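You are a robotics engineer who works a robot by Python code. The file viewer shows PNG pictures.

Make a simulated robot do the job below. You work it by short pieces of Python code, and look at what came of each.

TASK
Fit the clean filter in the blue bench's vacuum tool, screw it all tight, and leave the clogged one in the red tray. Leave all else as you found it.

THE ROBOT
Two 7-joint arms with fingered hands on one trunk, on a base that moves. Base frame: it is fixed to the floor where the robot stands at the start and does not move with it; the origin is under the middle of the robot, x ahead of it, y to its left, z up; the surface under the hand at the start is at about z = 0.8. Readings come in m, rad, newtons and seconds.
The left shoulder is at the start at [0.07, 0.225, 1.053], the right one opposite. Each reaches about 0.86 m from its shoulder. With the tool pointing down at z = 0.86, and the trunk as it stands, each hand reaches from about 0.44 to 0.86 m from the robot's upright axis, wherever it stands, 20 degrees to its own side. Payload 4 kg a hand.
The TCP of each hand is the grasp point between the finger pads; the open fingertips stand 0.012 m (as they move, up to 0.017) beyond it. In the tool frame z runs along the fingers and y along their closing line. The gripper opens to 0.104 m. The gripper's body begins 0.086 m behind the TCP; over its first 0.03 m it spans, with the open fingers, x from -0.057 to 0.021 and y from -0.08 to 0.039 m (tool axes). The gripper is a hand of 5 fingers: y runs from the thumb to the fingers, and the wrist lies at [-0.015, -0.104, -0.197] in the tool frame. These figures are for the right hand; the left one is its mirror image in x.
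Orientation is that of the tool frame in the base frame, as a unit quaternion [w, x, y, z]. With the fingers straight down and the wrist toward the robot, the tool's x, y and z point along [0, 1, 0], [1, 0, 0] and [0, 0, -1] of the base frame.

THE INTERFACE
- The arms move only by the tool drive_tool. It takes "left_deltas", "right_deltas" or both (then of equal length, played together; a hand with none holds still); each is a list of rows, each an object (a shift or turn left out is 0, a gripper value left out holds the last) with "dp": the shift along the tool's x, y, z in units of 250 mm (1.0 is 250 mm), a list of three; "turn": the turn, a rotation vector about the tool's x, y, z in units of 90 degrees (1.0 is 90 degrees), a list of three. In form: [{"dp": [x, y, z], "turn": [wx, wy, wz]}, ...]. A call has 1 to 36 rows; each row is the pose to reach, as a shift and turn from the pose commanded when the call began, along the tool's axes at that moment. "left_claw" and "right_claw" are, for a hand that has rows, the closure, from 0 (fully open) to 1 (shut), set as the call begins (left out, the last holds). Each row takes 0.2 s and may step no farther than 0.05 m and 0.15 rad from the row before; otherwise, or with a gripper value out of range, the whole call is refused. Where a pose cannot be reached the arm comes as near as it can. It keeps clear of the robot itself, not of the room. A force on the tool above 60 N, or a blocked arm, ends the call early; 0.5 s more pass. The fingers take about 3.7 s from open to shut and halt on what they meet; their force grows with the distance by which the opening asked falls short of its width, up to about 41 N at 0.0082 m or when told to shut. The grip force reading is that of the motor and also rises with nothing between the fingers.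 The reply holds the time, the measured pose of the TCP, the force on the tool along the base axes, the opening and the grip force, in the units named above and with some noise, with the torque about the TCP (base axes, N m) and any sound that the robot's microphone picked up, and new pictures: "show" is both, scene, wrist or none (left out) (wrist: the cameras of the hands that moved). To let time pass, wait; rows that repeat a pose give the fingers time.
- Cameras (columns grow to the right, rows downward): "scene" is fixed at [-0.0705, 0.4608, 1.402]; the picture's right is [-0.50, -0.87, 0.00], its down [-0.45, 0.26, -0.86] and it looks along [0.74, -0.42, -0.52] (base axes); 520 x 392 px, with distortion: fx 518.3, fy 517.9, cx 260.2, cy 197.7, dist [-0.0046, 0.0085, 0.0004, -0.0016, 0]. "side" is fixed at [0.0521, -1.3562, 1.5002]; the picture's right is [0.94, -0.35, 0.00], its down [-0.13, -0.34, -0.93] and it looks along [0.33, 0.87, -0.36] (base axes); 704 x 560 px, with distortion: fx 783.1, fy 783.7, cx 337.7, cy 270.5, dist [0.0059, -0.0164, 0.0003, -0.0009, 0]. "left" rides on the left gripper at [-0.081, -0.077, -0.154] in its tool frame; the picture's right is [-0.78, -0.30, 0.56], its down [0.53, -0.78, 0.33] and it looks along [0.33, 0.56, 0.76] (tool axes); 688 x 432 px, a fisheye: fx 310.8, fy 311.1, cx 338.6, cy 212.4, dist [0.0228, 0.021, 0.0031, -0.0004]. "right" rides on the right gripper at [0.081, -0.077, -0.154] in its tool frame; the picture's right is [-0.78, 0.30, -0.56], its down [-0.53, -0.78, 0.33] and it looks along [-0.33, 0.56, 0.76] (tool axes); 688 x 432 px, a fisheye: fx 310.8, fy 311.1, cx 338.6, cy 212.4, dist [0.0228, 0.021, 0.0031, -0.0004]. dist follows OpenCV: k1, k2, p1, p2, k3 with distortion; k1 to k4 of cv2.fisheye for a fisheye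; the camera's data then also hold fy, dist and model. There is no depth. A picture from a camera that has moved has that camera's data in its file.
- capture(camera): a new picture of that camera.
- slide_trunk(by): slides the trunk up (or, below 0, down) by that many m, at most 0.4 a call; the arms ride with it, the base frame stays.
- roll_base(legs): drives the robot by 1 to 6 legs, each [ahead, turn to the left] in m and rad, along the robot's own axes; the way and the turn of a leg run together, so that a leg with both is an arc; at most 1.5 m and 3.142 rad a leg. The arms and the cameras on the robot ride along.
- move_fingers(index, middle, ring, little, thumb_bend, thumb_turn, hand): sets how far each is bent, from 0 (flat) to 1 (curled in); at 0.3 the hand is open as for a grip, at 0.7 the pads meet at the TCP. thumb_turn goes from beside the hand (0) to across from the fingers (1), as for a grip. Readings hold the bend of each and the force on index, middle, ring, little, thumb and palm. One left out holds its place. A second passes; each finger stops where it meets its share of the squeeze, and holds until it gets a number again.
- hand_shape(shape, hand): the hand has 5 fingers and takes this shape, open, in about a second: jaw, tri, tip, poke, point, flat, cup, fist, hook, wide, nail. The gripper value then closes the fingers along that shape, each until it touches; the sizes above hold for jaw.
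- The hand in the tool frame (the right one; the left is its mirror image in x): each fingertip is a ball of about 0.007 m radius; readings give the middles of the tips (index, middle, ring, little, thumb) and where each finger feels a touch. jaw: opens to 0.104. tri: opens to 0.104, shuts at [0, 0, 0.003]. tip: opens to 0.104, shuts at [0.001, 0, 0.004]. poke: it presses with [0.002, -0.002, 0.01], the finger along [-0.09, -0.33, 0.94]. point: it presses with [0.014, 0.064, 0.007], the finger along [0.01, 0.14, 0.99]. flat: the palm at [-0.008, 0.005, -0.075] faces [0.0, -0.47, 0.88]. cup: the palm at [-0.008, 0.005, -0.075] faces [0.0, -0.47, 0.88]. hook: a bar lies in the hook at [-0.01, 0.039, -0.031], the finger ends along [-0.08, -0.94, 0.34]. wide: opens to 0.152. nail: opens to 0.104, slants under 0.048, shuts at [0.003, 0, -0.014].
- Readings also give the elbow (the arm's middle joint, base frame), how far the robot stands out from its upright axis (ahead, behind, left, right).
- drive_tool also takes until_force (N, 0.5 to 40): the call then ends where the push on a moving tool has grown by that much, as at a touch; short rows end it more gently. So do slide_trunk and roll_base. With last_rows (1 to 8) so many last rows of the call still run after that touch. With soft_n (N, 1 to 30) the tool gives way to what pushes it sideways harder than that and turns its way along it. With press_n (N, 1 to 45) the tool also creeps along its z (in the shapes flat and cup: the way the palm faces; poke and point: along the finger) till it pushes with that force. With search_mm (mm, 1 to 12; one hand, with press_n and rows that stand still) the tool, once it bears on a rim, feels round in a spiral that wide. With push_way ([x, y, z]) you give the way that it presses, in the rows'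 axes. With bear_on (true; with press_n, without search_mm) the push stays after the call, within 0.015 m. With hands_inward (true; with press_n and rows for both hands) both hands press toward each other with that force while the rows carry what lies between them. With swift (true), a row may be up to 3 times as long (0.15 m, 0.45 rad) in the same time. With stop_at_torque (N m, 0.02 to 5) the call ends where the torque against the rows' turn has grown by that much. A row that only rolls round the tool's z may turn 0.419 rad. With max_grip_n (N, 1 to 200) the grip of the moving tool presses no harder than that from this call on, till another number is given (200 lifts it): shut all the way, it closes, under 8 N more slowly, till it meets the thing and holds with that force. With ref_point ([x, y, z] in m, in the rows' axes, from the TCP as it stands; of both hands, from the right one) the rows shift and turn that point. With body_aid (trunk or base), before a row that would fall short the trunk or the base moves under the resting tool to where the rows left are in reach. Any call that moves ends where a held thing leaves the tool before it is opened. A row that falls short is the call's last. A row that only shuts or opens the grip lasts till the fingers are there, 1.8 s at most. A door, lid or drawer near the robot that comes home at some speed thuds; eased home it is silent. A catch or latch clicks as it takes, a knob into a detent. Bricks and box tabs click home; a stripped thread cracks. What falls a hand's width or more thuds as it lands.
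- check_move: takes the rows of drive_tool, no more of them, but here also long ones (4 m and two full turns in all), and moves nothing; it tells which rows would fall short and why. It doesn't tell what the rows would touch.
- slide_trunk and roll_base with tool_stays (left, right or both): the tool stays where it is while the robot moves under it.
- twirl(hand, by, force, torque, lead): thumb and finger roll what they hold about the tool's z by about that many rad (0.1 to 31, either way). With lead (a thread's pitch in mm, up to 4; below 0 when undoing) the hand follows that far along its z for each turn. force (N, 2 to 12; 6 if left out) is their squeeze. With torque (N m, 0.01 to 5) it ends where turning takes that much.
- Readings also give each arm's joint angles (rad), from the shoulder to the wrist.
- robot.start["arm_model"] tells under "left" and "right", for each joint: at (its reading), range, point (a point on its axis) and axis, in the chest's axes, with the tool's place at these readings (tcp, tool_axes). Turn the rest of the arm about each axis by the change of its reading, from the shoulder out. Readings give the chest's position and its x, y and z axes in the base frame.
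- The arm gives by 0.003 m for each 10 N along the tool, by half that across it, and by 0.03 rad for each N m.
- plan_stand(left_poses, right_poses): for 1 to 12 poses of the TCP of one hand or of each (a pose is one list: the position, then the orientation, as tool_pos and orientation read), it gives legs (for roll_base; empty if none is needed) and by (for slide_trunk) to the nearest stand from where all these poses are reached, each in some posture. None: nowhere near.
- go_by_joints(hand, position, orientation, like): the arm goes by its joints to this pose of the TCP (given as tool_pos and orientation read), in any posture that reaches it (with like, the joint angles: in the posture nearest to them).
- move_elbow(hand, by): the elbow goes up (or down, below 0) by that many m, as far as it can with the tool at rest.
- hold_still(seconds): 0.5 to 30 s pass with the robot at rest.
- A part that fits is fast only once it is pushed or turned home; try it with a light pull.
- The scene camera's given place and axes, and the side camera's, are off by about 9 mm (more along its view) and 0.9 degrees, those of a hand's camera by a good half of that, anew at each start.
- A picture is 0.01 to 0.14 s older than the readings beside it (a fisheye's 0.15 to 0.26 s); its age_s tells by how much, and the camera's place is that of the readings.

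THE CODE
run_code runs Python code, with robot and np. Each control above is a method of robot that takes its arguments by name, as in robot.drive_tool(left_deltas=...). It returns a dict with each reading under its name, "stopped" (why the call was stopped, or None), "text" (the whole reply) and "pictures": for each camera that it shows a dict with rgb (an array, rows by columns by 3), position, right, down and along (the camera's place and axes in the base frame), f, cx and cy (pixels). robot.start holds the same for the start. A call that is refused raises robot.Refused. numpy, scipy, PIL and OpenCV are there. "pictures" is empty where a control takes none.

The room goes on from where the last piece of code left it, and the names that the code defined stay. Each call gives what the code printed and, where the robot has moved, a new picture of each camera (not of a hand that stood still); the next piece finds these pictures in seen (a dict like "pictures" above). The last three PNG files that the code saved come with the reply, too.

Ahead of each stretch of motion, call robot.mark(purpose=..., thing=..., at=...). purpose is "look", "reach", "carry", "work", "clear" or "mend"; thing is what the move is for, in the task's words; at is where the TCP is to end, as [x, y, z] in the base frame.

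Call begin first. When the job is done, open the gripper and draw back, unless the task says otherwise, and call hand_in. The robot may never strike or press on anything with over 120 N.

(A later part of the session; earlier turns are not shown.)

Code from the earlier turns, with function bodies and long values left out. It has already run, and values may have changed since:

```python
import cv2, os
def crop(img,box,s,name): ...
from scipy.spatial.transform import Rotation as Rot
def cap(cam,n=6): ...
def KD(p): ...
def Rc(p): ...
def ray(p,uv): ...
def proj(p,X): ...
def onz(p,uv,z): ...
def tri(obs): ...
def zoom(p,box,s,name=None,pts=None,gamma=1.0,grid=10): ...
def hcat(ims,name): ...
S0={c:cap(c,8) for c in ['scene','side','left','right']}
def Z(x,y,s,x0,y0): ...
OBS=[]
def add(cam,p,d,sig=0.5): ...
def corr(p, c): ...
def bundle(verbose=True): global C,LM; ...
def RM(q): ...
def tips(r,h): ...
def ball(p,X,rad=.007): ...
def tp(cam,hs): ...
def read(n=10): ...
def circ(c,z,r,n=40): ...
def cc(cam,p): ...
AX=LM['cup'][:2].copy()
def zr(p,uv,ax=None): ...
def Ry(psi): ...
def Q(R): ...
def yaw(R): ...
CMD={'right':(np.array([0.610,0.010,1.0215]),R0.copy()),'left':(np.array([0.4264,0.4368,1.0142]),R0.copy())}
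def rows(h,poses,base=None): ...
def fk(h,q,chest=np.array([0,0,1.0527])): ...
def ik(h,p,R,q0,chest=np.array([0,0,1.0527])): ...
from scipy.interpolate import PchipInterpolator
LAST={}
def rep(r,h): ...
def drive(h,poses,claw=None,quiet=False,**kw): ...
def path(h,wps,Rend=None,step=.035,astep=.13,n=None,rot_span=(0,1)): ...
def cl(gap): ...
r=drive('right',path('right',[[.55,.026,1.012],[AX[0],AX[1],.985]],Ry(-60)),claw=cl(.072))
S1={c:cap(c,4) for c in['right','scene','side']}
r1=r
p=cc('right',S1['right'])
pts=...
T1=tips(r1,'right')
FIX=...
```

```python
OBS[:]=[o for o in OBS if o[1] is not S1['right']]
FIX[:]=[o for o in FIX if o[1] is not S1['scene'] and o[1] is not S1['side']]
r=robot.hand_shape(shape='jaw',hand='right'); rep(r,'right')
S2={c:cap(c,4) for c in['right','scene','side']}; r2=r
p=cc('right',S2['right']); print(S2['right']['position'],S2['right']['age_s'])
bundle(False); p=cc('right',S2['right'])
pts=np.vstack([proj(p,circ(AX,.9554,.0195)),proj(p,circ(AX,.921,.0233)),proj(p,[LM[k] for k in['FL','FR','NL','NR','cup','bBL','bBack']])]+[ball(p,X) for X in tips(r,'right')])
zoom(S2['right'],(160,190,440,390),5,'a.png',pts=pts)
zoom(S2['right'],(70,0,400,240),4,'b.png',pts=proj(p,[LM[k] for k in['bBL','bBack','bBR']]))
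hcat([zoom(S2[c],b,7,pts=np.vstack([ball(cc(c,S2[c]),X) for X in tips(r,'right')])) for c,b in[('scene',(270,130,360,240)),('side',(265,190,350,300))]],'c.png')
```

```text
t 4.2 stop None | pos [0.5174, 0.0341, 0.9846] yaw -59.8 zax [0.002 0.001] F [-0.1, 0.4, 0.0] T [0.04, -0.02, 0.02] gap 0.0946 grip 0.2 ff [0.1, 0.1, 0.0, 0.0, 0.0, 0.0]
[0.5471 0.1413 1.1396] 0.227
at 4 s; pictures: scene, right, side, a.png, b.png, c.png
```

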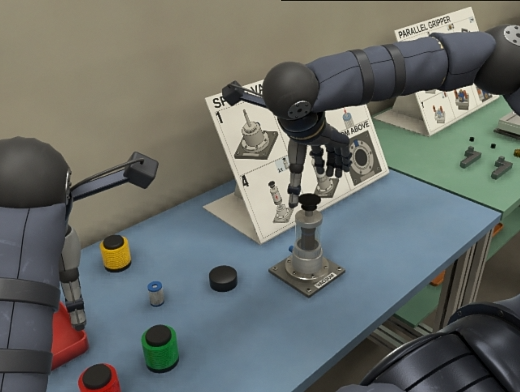

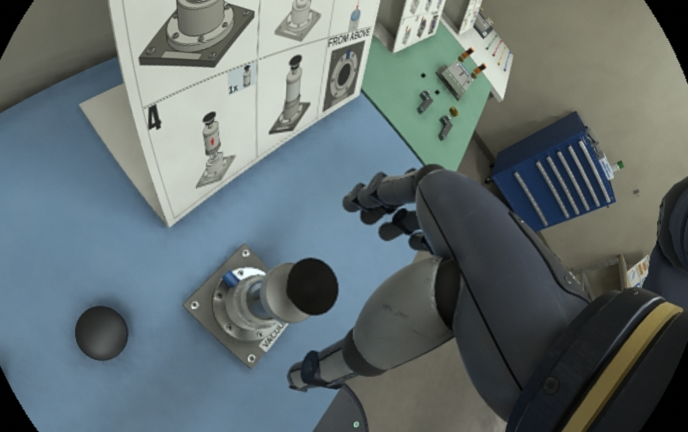

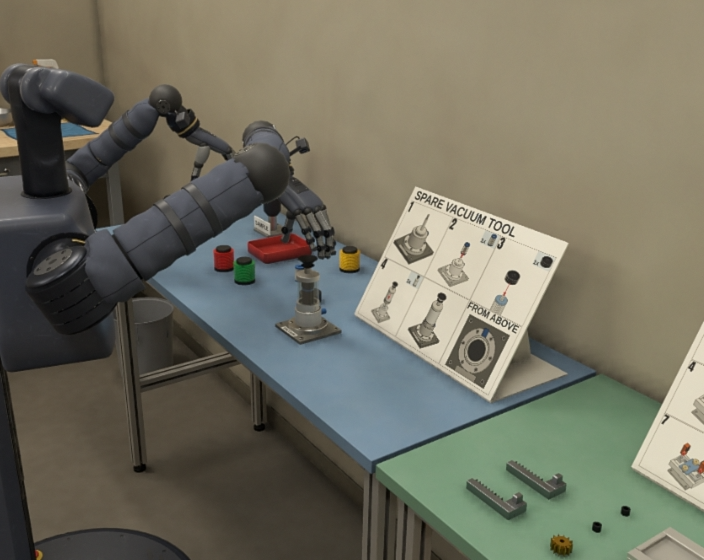

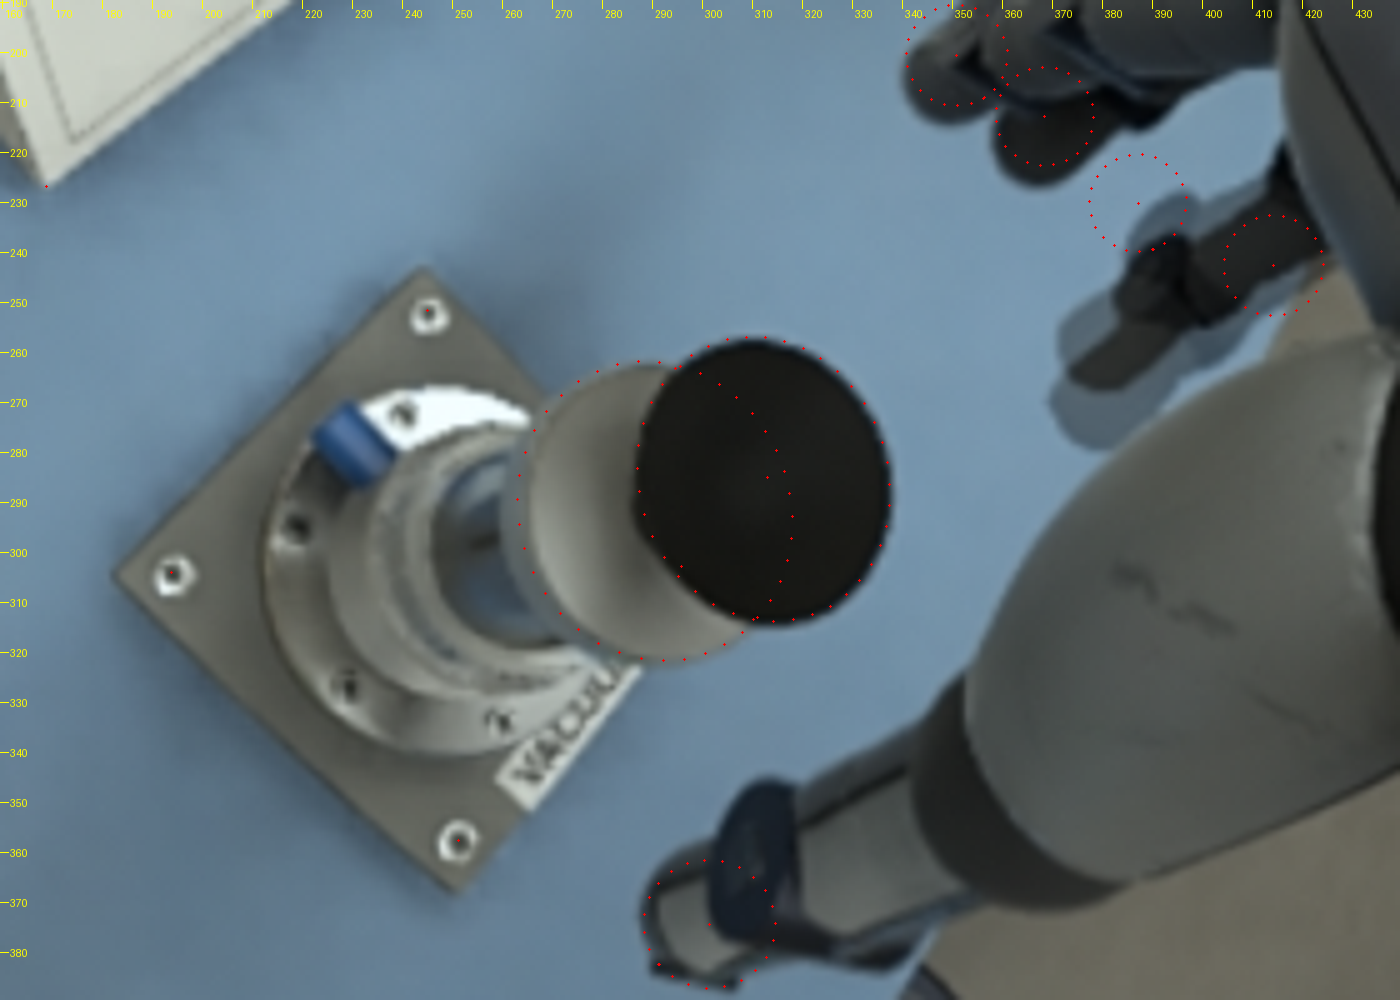

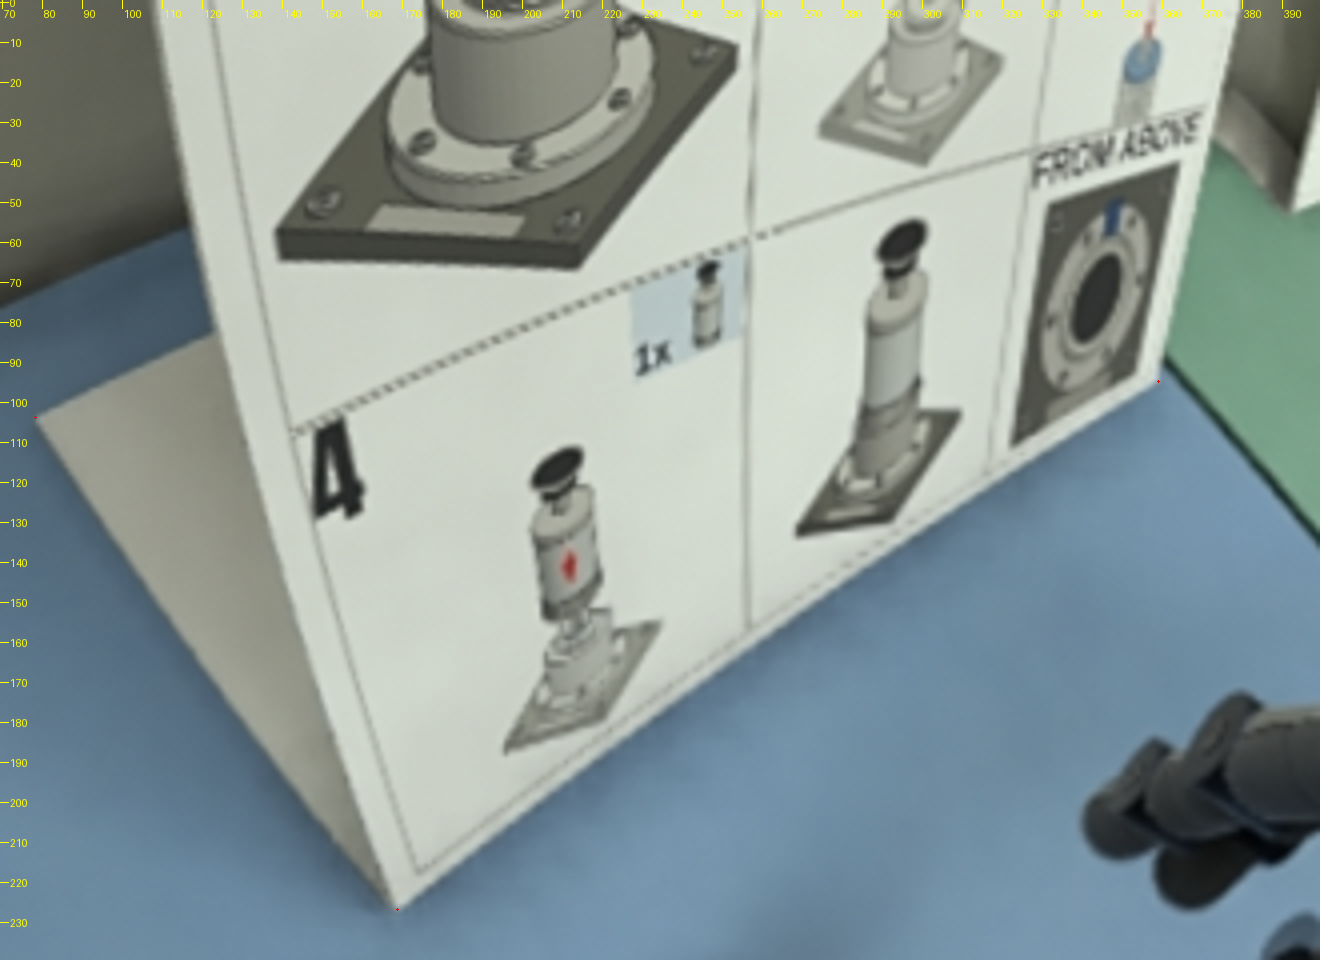

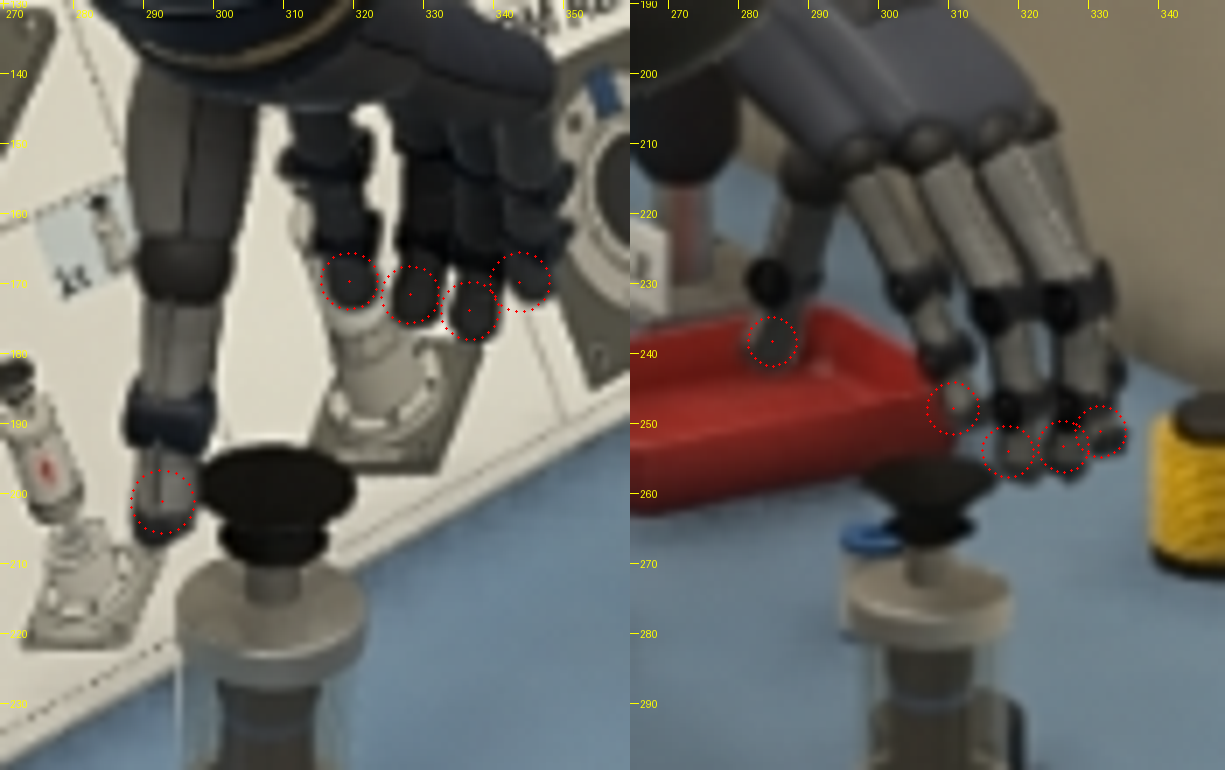

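```python
add('right',S2['right'],dict(FL=Z(173,575,5,160,190),FR=Z(428,314,5,160,190),NL=Z(458,841,5,160,190),cup=Z(769,482,5,160,190),bBL=Z(397,910,4,70,0),bBack=Z(34,418,4,70,0),bBR=Z(1160,381,4,70,0)))
bundle(); AX=LM['cup'][:2].copy()
CMD['right']=(CMD['right'][0]+[.0003,.001,-.0004],CMD['right'][1])
def bp(psi,z,ax=None,off=(.002,0,0)):
    ax=AX if ax is None else ax
    R=Ry(psi); return (np.r_[ax,z]+R@np.array(off),R)
g=bp(-60,.918)
r=drive('right',path('right',[g[0]],step=.015),claw=cl(.064))
r=drive('right',[g]*3,claw=cl(.037),max_grip_n=30)
print(r['right_fingertips'])
```

```text
scene [ 0.      0.0023 -0.0196 -0.0021 -0.0006  0.0246]
side [-0.0014 -0.002   0.0031 -0.0005  0.0056 -0.005 ]
left [-0.0007  0.001  -0.0051 -0.0018 -0.0019  0.0104]
right [ 0.0014 -0.0054  0.0052  0.0006  0.0005  0.0049]
FL [0.5474 0.0827 0.8081]
FR [0.5664 0.0027 0.8081]
NL [0.4674 0.064  0.8081]
NR [ 0.4854 -0.0165  0.8081]
bBL [0.6316 0.0633 0.8024]
bBR [ 0.7177 -0.351   0.8018]
bBack [0.8196 0.1033 0.8021]
bTL [0.7785 0.0932 1.0639]
bTR [ 0.8654 -0.3187  1.0629]
cup [0.5168 0.0331 0.9554]
filt [0.5867 0.2962 0.8336]
grn [0.462  0.3347 0.8512]
red [0.4347 0.4315 0.852 ]
yel [0.7236 0.3219 0.8519]
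rms 0.46306752208475477 [('right', array([5.46356130e-01, 7.42585524e-04, 9.80816323e-01]), array([ 0.3, -2. ]))]
t 8.0 stop None | pos [0.5175, 0.0331, 0.917] yaw -59.8 zax [0.002 0.001] F [-0.1, 0.8, 0.0] T [-0.01, 0.0, 0.02] gap 0.0633 grip 0.0 ff [0.1, 0.0, 0.0, 0.0, 0.0, 0.1]
    right joints allow a turn about the tool's z of : [1.047, -2.094]
t 9.5 stop None | pos [0.516, 0.0347, 0.9176] yaw -59.9 zax [0.001 0.002] F [0.3, 1.9, 0.0] T [0.0, 0.04, -0.05] gap 0.0387 grip 6.9 ff [6.7, 3.6, 0.0, 0.0, 11.9, 0.0]
    left_mean force : [0.14, 0.1, -0.25]
    right_mean force : [-0.56, 1.15, 0.08]
    right_touch : [[0.0055, 0.0243, 0.0038], [-0.0099, 0.0245, 0.0039], None, None, [0.0, -0.0205, 0.0031]]
    right joints allow a turn about the tool's z of : [1.047, -2.094]
[[0.0057, 0.0286, 0.0043], [-0.0107, 0.0291, 0.0042], [-0.027, 0.0229, 0.0012], [-0.0418, 0.0245, -0.0121], [0.0007, -0.0266, 0.0028]]
at 9 s; pictures: scene, right, side
```

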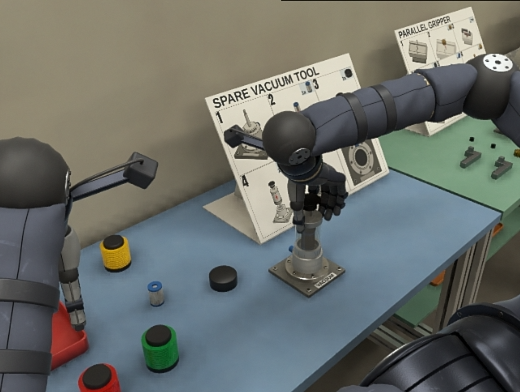

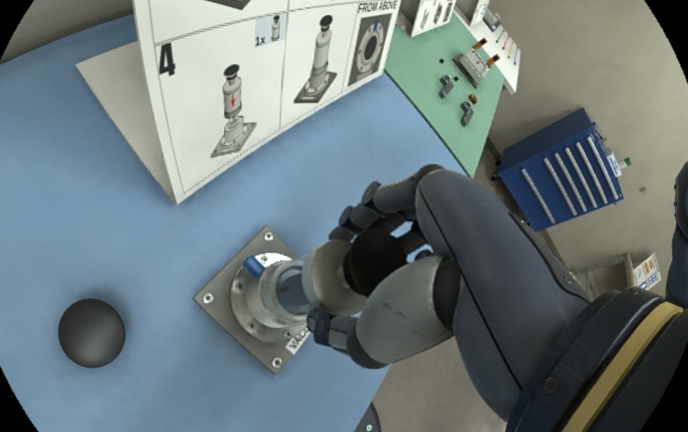

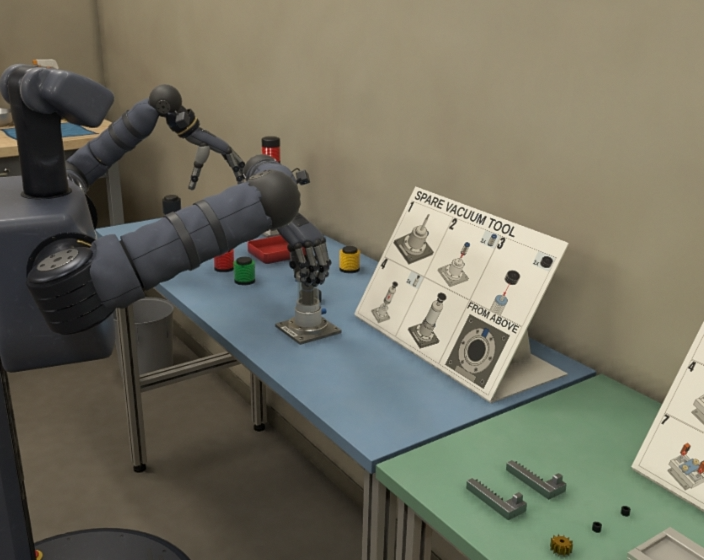

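```python
robot.mark(purpose='work',thing="vacuum tool's bowl",at=[AX[0],AX[1],0.924])
r=drive('right',[g]+[bp(a,.918) for a in (-57,-52,-46,-40,-35)],claw=cl(.032),stop_at_torque=1.5)
print(r['right_fingertips'])
S3={c:cap(c,3) for c in['right','scene','side']}
hcat([zoom(S3['scene'],(260,185,355,305),8),zoom(S3['side'],(270,245,350,350),9)],'a.png')
```

```text
t 11.4 stop None | pos [0.5178, 0.0352, 0.9181] yaw -35.6 zax [-0.004 -0.002] F [-0.7, 2.9, 0.4] T [-0.02, -0.01, -0.18] gap 0.0366 grip 25.5 ff [11.6, 8.4, 0.0, 0.0, 23.8, 0.0]
    right_touch : [[0.004, 0.0226, 0.0034], [-0.0114, 0.023, 0.0034], None, None, [0.0002, -0.0219, 0.0031]]
    right joints allow a turn about the tool's z of : [1.396, -1.745]
[[0.0057, 0.027, 0.0048], [-0.0127, 0.0274, 0.0045], [-0.0269, 0.0211, 0.0], [-0.0417, 0.0224, -0.0117], [0.0008, -0.0264, 0.0032]]
at 11 s; pictures: scene, right, side, a.png
```

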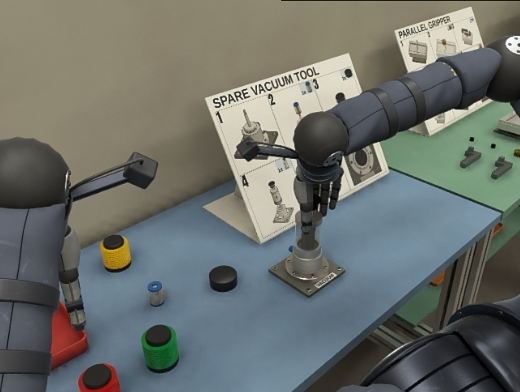

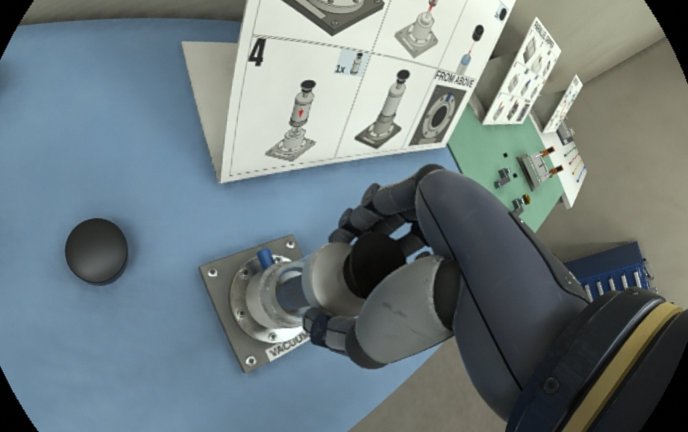

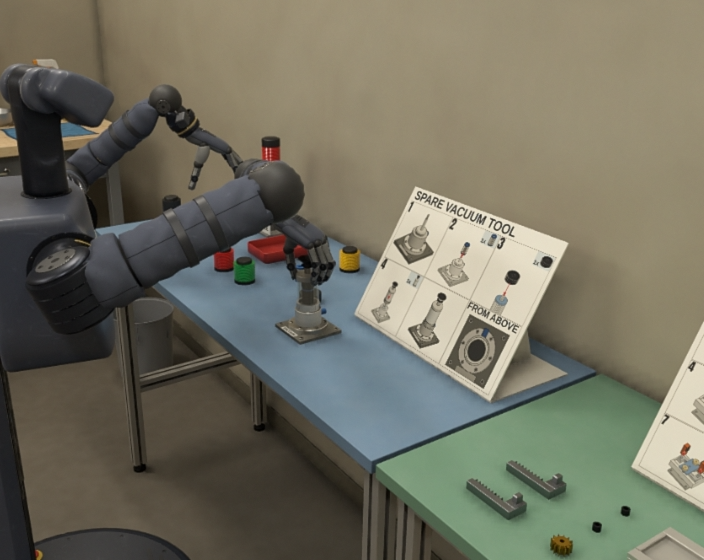

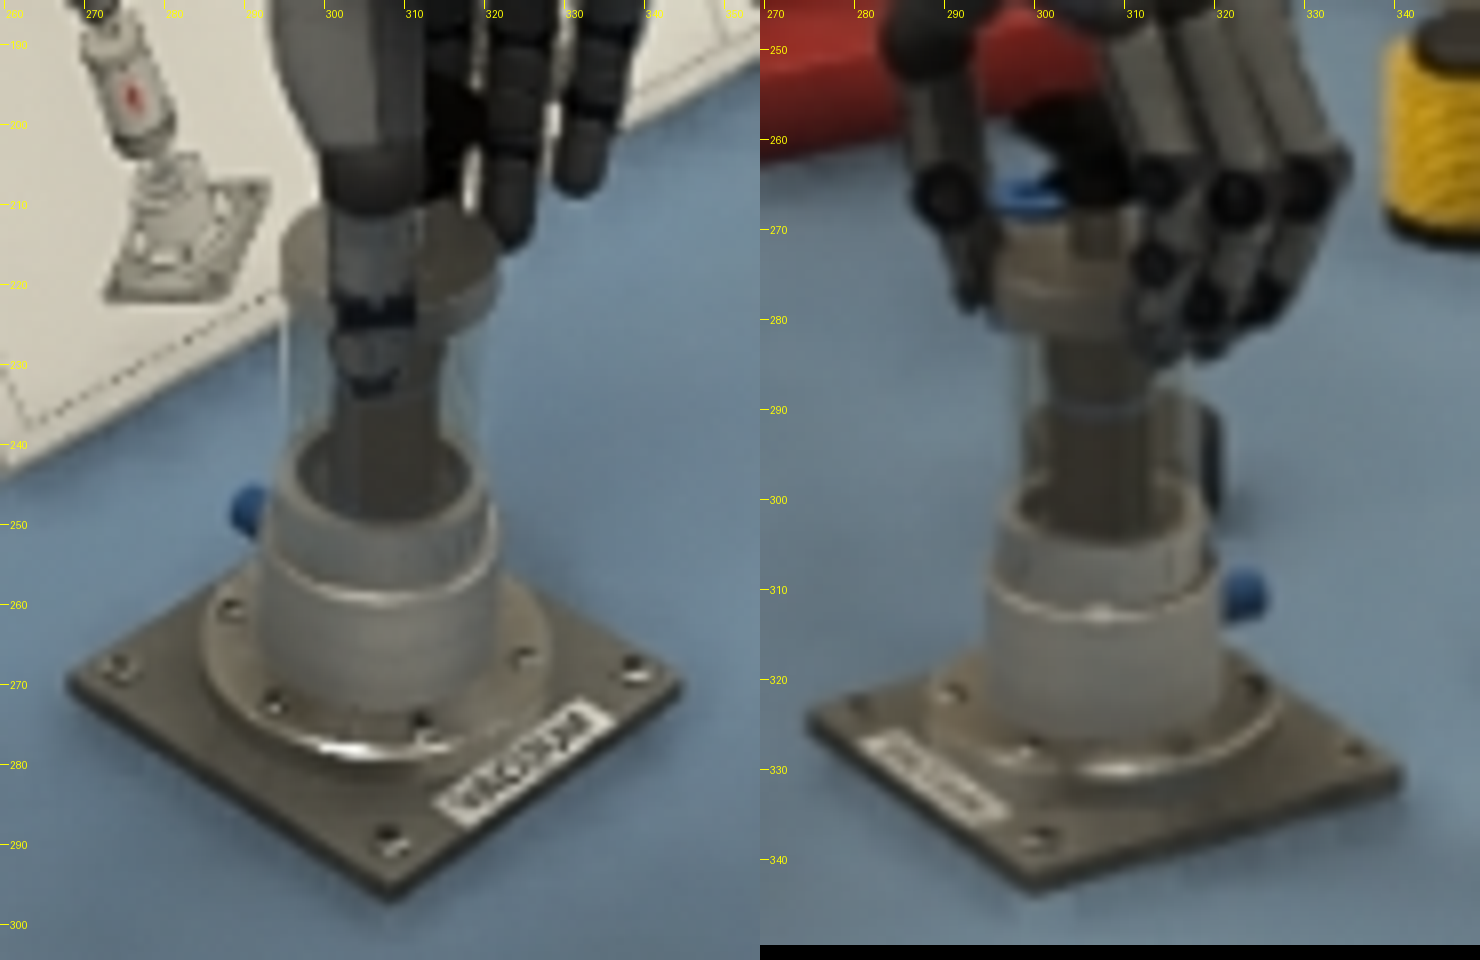

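```python
def arc(a0,a1,z0,z1,step=8.2,**k):
    n=int(np.ceil(abs(a1-a0)/step)); return [bp(a0+(a1-a0)*i/n,z0+(z1-z0)*i/n,**k) for i in range(1,n+1)]
P_=arc(-35,55,.918,.9198)
print(robot.check_move(right_deltas=rows('right',P_))['text'])
r=drive('right',P_+[P_[-1]],stop_at_torque=1.2)
print(r['right_fingertips'],r['right_joint angles'])
def look2(name='a.png'):
    S={c:cap(c,4) for c in['scene','side']}
    hcat([zoom(S['scene'],(260,175,355,305),7),zoom(S['side'],(270,235,350,350),8)],name); return S
S4=look2()
```

```text
every row is in reach
right fingertips at the last pose, as now bent (base frame): [[0.526, 0.059, 0.916], [0.541, 0.049, 0.916], [0.549, 0.035, 0.92], [0.563, 0.028, 0.932], [0.499, 0.011, 0.917]]
t 14.0 stop None | pos [0.5138, 0.0335, 0.9185] yaw 55.0 zax [ 0.004 -0.001] F [-1.9, 0.0, 0.5] T [-0.01, -0.01, -0.03] gap 0.0356 grip 17.9 ff [9.6, 6.1, 0.1, 0.0, 16.5, 0.0]
    right_touch : [[0.0046, 0.0231, 0.0034], [-0.0097, 0.0231, 0.0038], None, None, [-0.0017, -0.0218, 0.0033]]
    right joints allow a turn about the tool's z of : [2.967, -0.175]
[[0.0057, 0.027, 0.0048], [-0.011, 0.0286, 0.0038], [-0.0269, 0.0211, 0.0], [-0.0417, 0.0224, -0.0117], [-0.0002, -0.0265, 0.0024]] [1.822, 0.463, -1.681, 1.782, -1.611, 0.929, -2.705]
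at 14 s; pictures: scene, right, side, a.png
```

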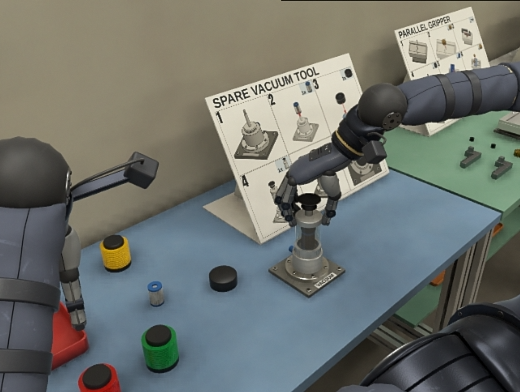

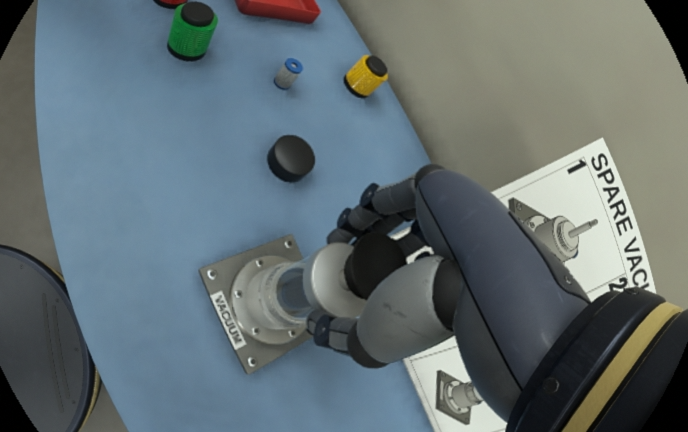

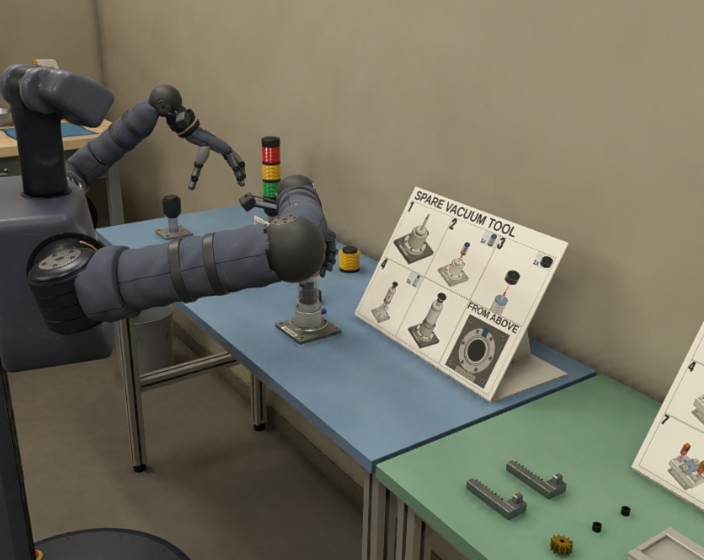

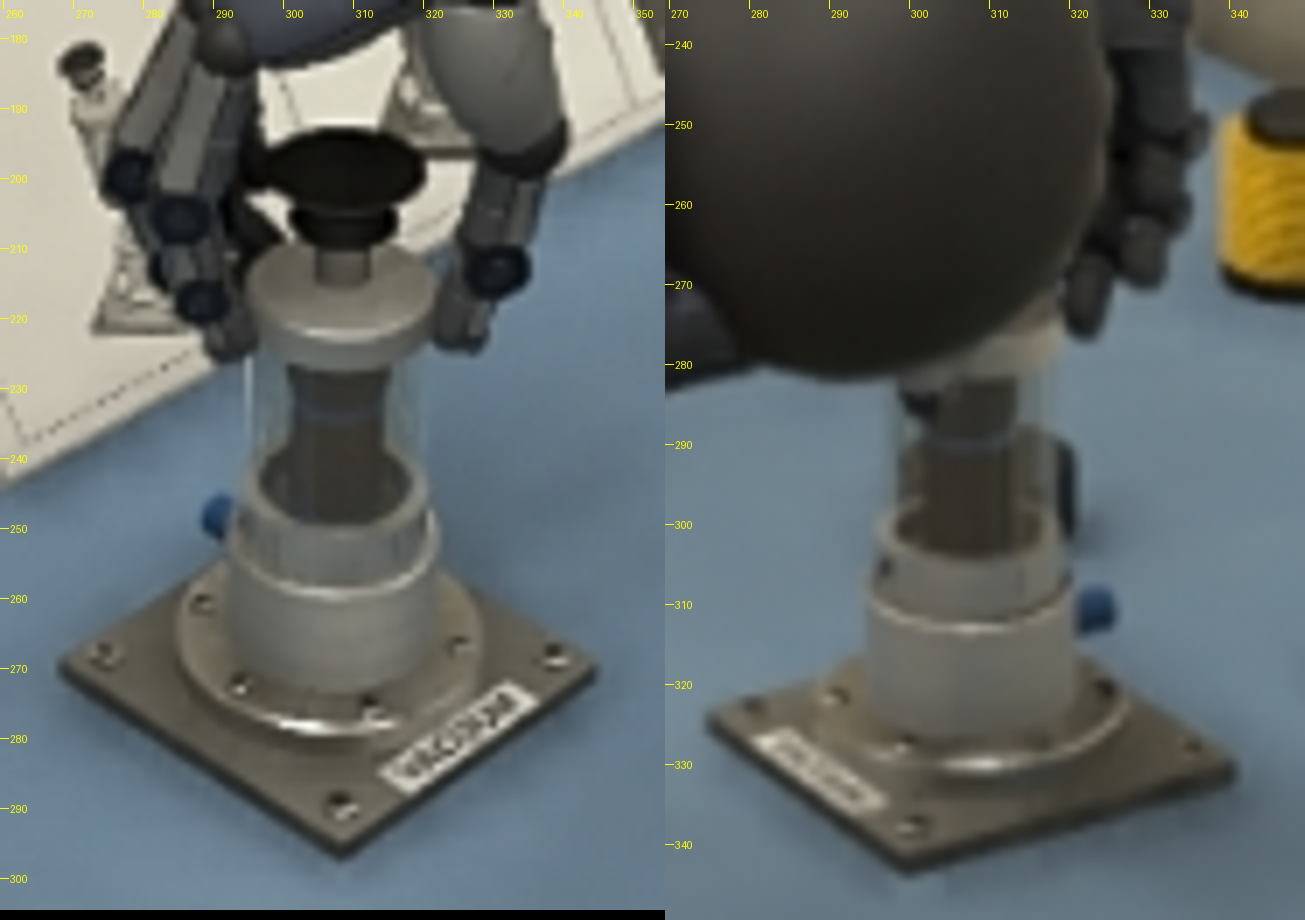

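```python
def back(a0,a1,z0,z1,gap=.060,wait=3):
    st=[bp(a0,z1)]*wait
    try: return drive('right',st+arc(a0,a1,z1,z1,step=16.5),claw=cl(gap),quiet=True)
    except robot.Refused as e:
        print('refused',str(e)[:200]); return drive('right',st+arc(a0,a1,z1,z1),claw=cl(gap),quiet=True)
def undo_stroke(z,pull=.0025):
    back(55,-65,z,z)
    drive('right',[bp(-65,z)],claw=cl(.034),quiet=False)
    P_=arc(-65,55,z,z+pull)
    return drive('right',P_+[P_[-1]]*2,stop_at_torque=1.0)
r=undo_stroke(.9192)
S5=look2()
def shift(a,b,box):
    x0,y0,x1,y1=box
    A=cv2.cvtColor(a['rgb'],cv2.COLOR_RGB2GRAY).astype(np.float32);B=cv2.cvtColor(b['rgb'],cv2.COLOR_RGB2GRAY).astype(np.float32)
    s=10;m=8
    T=cv2.resize(A[y0:y1,x0:x1],None,fx=s,fy=s,interpolation=cv2.INTER_CUBIC);I=cv2.resize(B[y0-m:y1+m,x0-m:x1+m],None,fx=s,fy=s,interpolation=cv2.INTER_CUBIC)
    M=cv2.matchTemplate(I,T,cv2.TM_CCOEFF_NORMED);_,v,_,l=cv2.minMaxLoc(M); return round(l[0]/s-m,2),round(l[1]/s-m,2),round(v,2)
for S in(S4,S5): print(shift(S0['scene'],S['scene'],(301,200,316,230)))
print(proj(cc('scene',S0['scene']),[np.r_[AX,.92],np.r_[AX,.93]]))
```

```text
t 18.6 stop None | pos [0.5188, 0.0342, 0.9203] yaw -64.9 zax [0.001 0.006] F [-1.9, 4.5, 1.3] T [-0.01, -0.01, 0.01] gap 0.0365 grip 25.5 ff [14.8, 7.9, 0.1, 0.0, 26.7, 0.1]
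    left_mean force : [0.04, -0.03, -0.08]
    right_mean force : [-0.38, 1.86, -0.01]
    right_touch : [[0.0056, 0.0242, 0.0039], [-0.0098, 0.0231, 0.0045], None, None, [-0.0008, -0.0208, 0.0031]]
    right joints allow a turn about the tool's z of : [0.873, -2.269]
t 22.5 stop None | pos [0.5146, 0.0316, 0.9205] yaw 54.8 zax [0.003 0.001] F [-3.8, 0.6, -3.7] T [-0.04, 0.04, 0.01] gap 0.0368 grip 16.7 ff [10.5, 6.2, 0.0, 0.0, 18.6, 0.0]
    left_mean force : [-0.18, 0.02, 0.37]
    right_mean force : [-2.89, 0.17, -3.3]
    right_touch : [[0.0057, 0.0233, 0.004], [-0.0103, 0.0226, 0.004], None, None, [-0.0001, -0.0219, 0.0035]]
    right joints allow a turn about the tool's z of : [2.967, -0.175]
(0.1, -0.3, 0.97)
(0.1, -0.7, 0.97)
[[308.09495969 216.23834977]
 [308.25231395 211.33382695]]
at 23 s; pictures: scene, side, a.png
```

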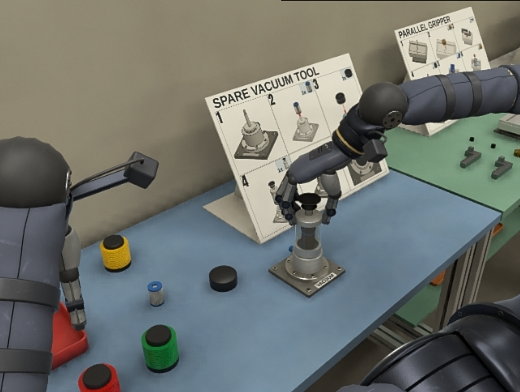

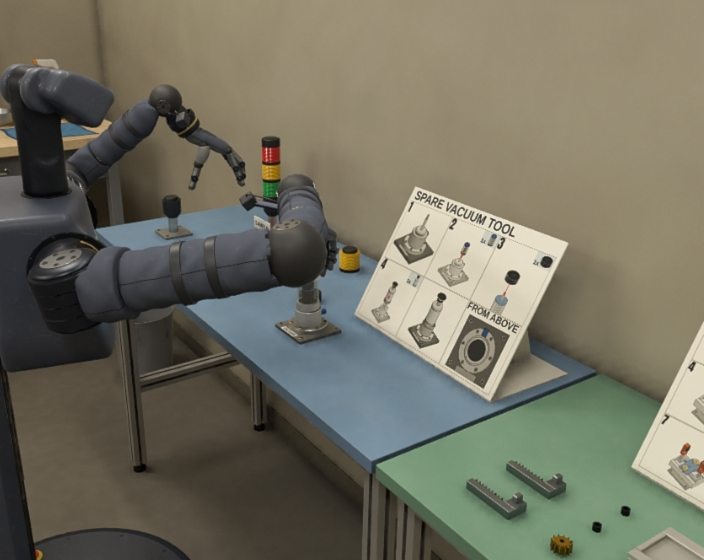

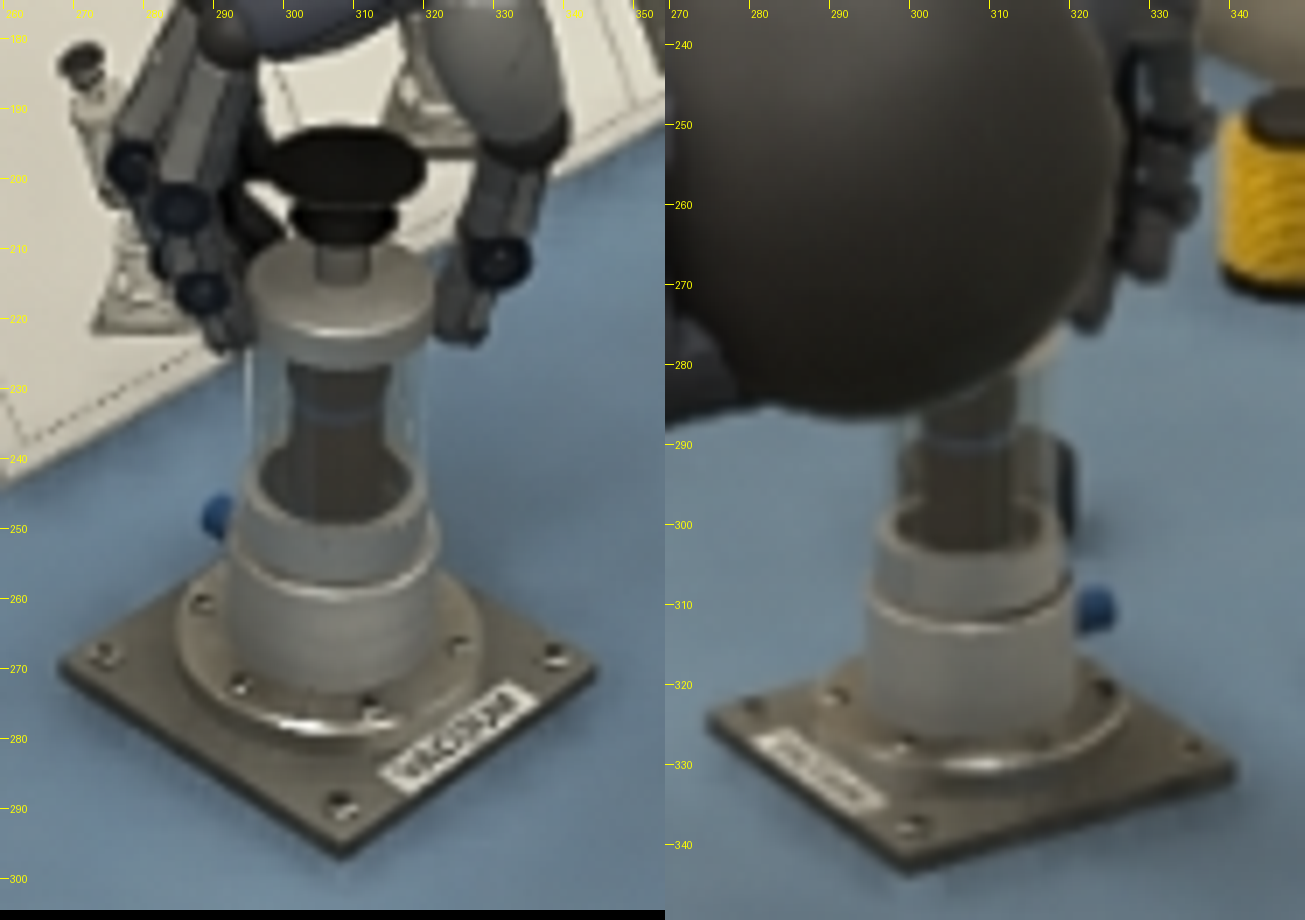

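```python
AXR=AX+[-.0004,.0004]
def bp(psi,z,ax=None,off=(.002,-.0007,0)):
    ax=AXR if ax is None else ax
    R=Ry(psi); return (np.r_[ax,z]+R@np.array(off),R)
turned=235
for i in range(8):
    z=.918+.002*turned/360
    r=undo_stroke(z,pull=.003); turned+=120
    sh=shift(S0['scene'],cap('scene',3),(301,200,316,230))
    rise=-sh[1]/.49; print('turned',turned,'rise',round(rise,1),'expected',round(2*turned/360,1),sh)
    if r['stopped'] or r['right_mean force'][2]>-2.2 or rise>2*turned/360+1.1: break
S6=look2()
```

```text
t 26.5 stop None | pos [0.5171, 0.0356, 0.9182] yaw -64.9 zax [0.001 0.004] F [-1.0, 1.7, 0.0] T [0.07, 0.07, 0.02] gap 0.0367 grip 23.6 ff [14.3, 8.9, 0.1, 0.0, 25.2, 0.0]
    left_mean force : [0.02, 0.01, 0.0]
    right_mean force : [-0.35, 0.62, 0.11]
    right_touch : [[0.0053, 0.0243, 0.0026], [-0.0102, 0.0241, 0.0036], None, None, [-0.0001, -0.0206, 0.0026]]
    right joints allow a turn about the tool's z of : [0.873, -2.269]
t 30.1 stop None | pos [0.5158, 0.032, 0.9213] yaw 54.9 zax [0.006 0.005] F [-1.9, -1.5, -3.3] T [-0.05, 0.05, -0.03] gap 0.0368 grip 13.8 ff [6.1, 4.4, 0.1, 0.0, 13.1, 0.0]
    left_mean force : [-0.22, 0.0, -0.03]
    right_mean force : [-2.0, -1.18, -2.92]
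    right_touch : [[0.0059, 0.023, 0.0045], [-0.009, 0.0229, 0.0052], None, None, [-0.0005, -0.0228, 0.0035]]
    right joints allow a turn about the tool's z of : [2.967, -0.175]
turned 355 rise 2.0 expected 2.0 (0.1, -1.0, 0.98)
t 33.9 stop None | pos [0.5174, 0.0352, 0.9197] yaw -64.9 zax [-0.     0.002] F [2.0, 1.9, 0.3] T [-0.07, -0.02, -0.05] gap 0.0373 grip 27.3 ff [16.3, 8.5, 0.1, 0.1, 25.2, 0.1]
    left_mean force : [0.08, -0.23, 0.17]
    right_mean force : [0.09, 0.84, 0.01]
    right_touch : [[0.0043, 0.0249, 0.0037], [-0.0097, 0.0237, 0.0032], None, None, [0.0, -0.0207, 0.0029]]
    right joints allow a turn about the tool's z of : [0.873, -2.269]
t 37.6 stop None | pos [0.5141, 0.0335, 0.9211] yaw 55.1 zax [0.001 0.004] F [-1.0, -0.7, -2.4] T [0.02, -0.02, -0.03] gap 0.0377 grip 18.8 ff [9.4, 5.6, 0.0, 0.0, 15.6, 0.0]
    left_mean force : [-0.04, -0.24, -0.25]
    right_mean force : [-0.41, 0.19, -2.09]
    right_touch : [[0.0051, 0.0234, 0.0051], [-0.0093, 0.0229, 0.0044], None, None, [-0.0009, -0.0222, 0.0038]]
    right joints allow a turn about the tool's z of : [2.967, -0.175]
turned 475 rise 2.7 expected 2.6 (0.1, -1.3, 0.97)
at 38 s; pictures: scene, side, a.png
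```

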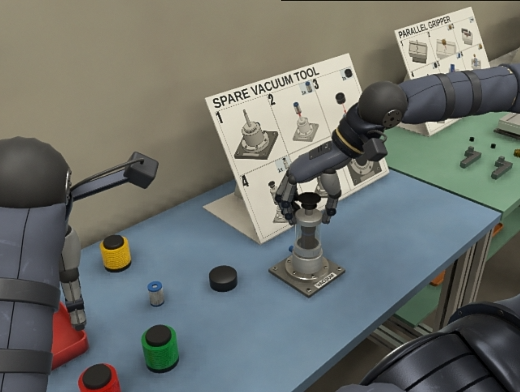

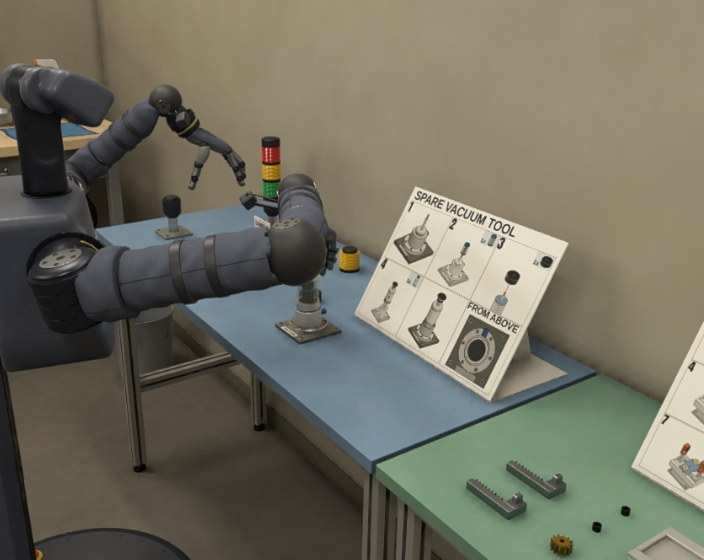

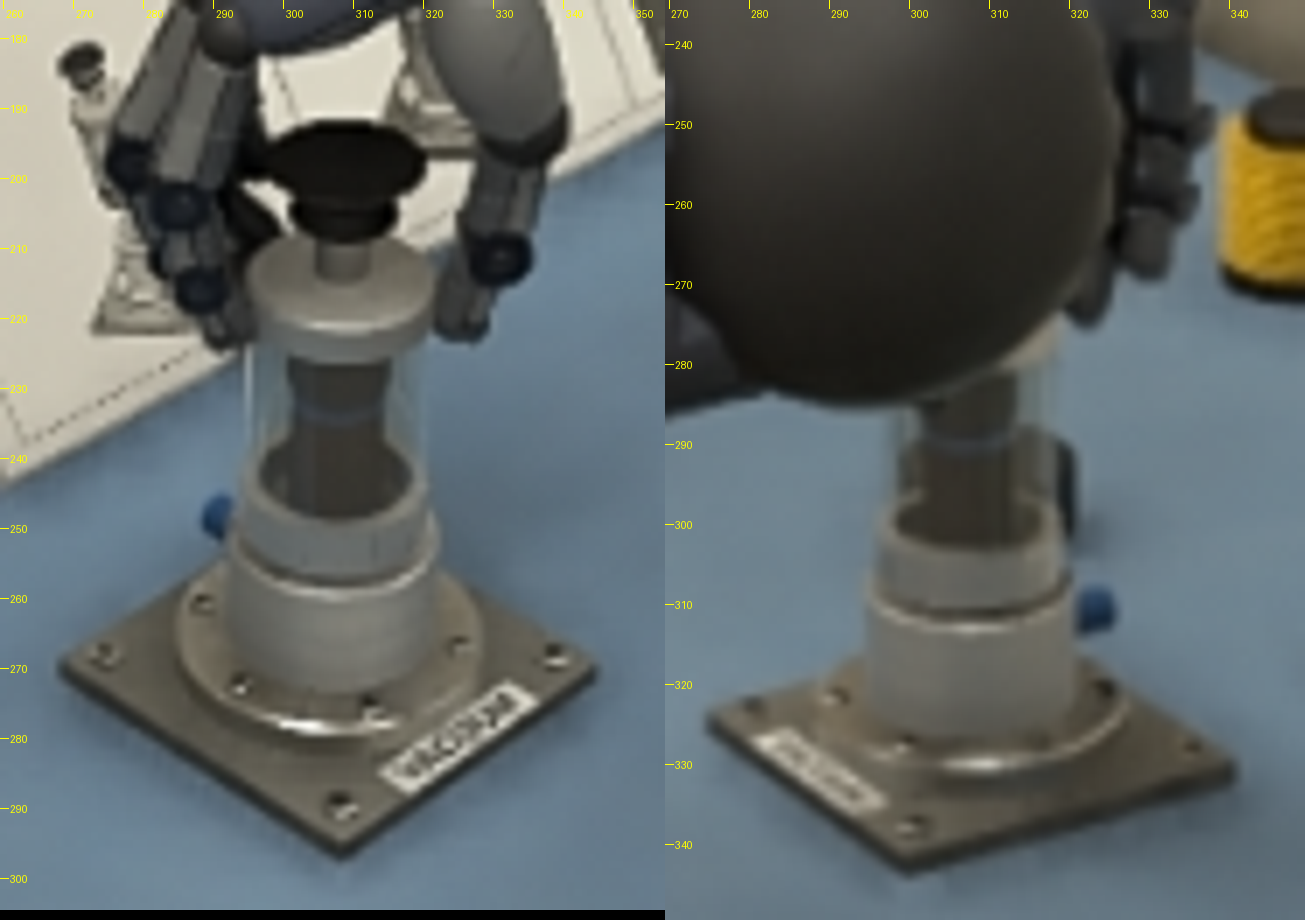

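```python
def undo_stroke(z,pull=.003):
    back(55,-65,z,z)
    drive('right',[bp(-65,z)],claw=cl(.033),quiet=True)
    P_=arc(-65,31,z,z+.0008)+arc(31,55,z+.0008,z+pull)
    return drive('right',P_+[P_[-1]],stop_at_torque=1.0)
for i in range(6):
    z=.918+.002*turned/360
    r=undo_stroke(z,pull=.0032); turned+=120
    sh=shift(S0['scene'],cap('scene',3),(301,200,316,230))
    rise=-sh[1]/.49; print('turned',turned,'rise',round(rise,1),'expected',round(2*turned/360,1),sh)
    fz=r.get('right_mean force',r['right_force'])[2]
    if r['stopped'] or fz>-1.6 or abs(rise-2*turned/360)>0.7: break
S6=look2()
```

```text
t 45.2 stop None | pos [0.5152, 0.033, 0.922] yaw 55.0 zax [-0.003  0.003] F [1.1, 0.8, -5.0] T [-0.03, -0.02, -0.04] gap 0.0365 grip 16.0 ff [9.3, 6.2, 0.0, 0.0, 14.1, 0.0]
    right_touch : [[0.0051, 0.0222, 0.005], [-0.0093, 0.0215, 0.0052], None, None, [-0.0005, -0.0228, 0.0035]]
    right joints allow a turn about the tool's z of : [2.967, -0.175]
turned 595 rise 3.3 expected 3.3 (0.2, -1.6, 0.94)
t 53.0 stop None | pos [0.5151, 0.0319, 0.9234] yaw 55.0 zax [0.003 0.001] F [0.4, -2.3, -3.0] T [-0.05, 0.01, -0.05] gap 0.036 grip 17.0 ff [8.8, 6.2, 0.0, 0.0, 15.7, 0.1]
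    right_touch : [[0.0048, 0.0231, 0.0052], [-0.0093, 0.0233, 0.0056], None, None, [-0.0001, -0.0223, 0.0043]]
    right joints allow a turn about the tool's z of : [2.967, -0.175]
turned 715 rise 4.1 expected 4.0 (0.1, -2.0, 0.97)
t 60.8 stop None | pos [0.5148, 0.0347, 0.9263] yaw 55.1 zax [-0.002  0.001] F [0.3, -0.4, -1.0] T [0.01, -0.01, 0.0] gap 0.0379 grip 16.4 ff [8.7, 6.5, 0.1, 0.0, 14.8, 0.0]
    right_touch : [[0.004, 0.0229, 0.0034], [-0.0104, 0.023, 0.003], None, None, [-0.0005, -0.0225, 0.0029]]
    right joints allow a turn about the tool's z of : [2.967, -0.175]
turned 835 rise 6.9 expected 4.6 (-0.4, -3.4, 0.96)
at 61 s; pictures: scene, right, side, a.png
```

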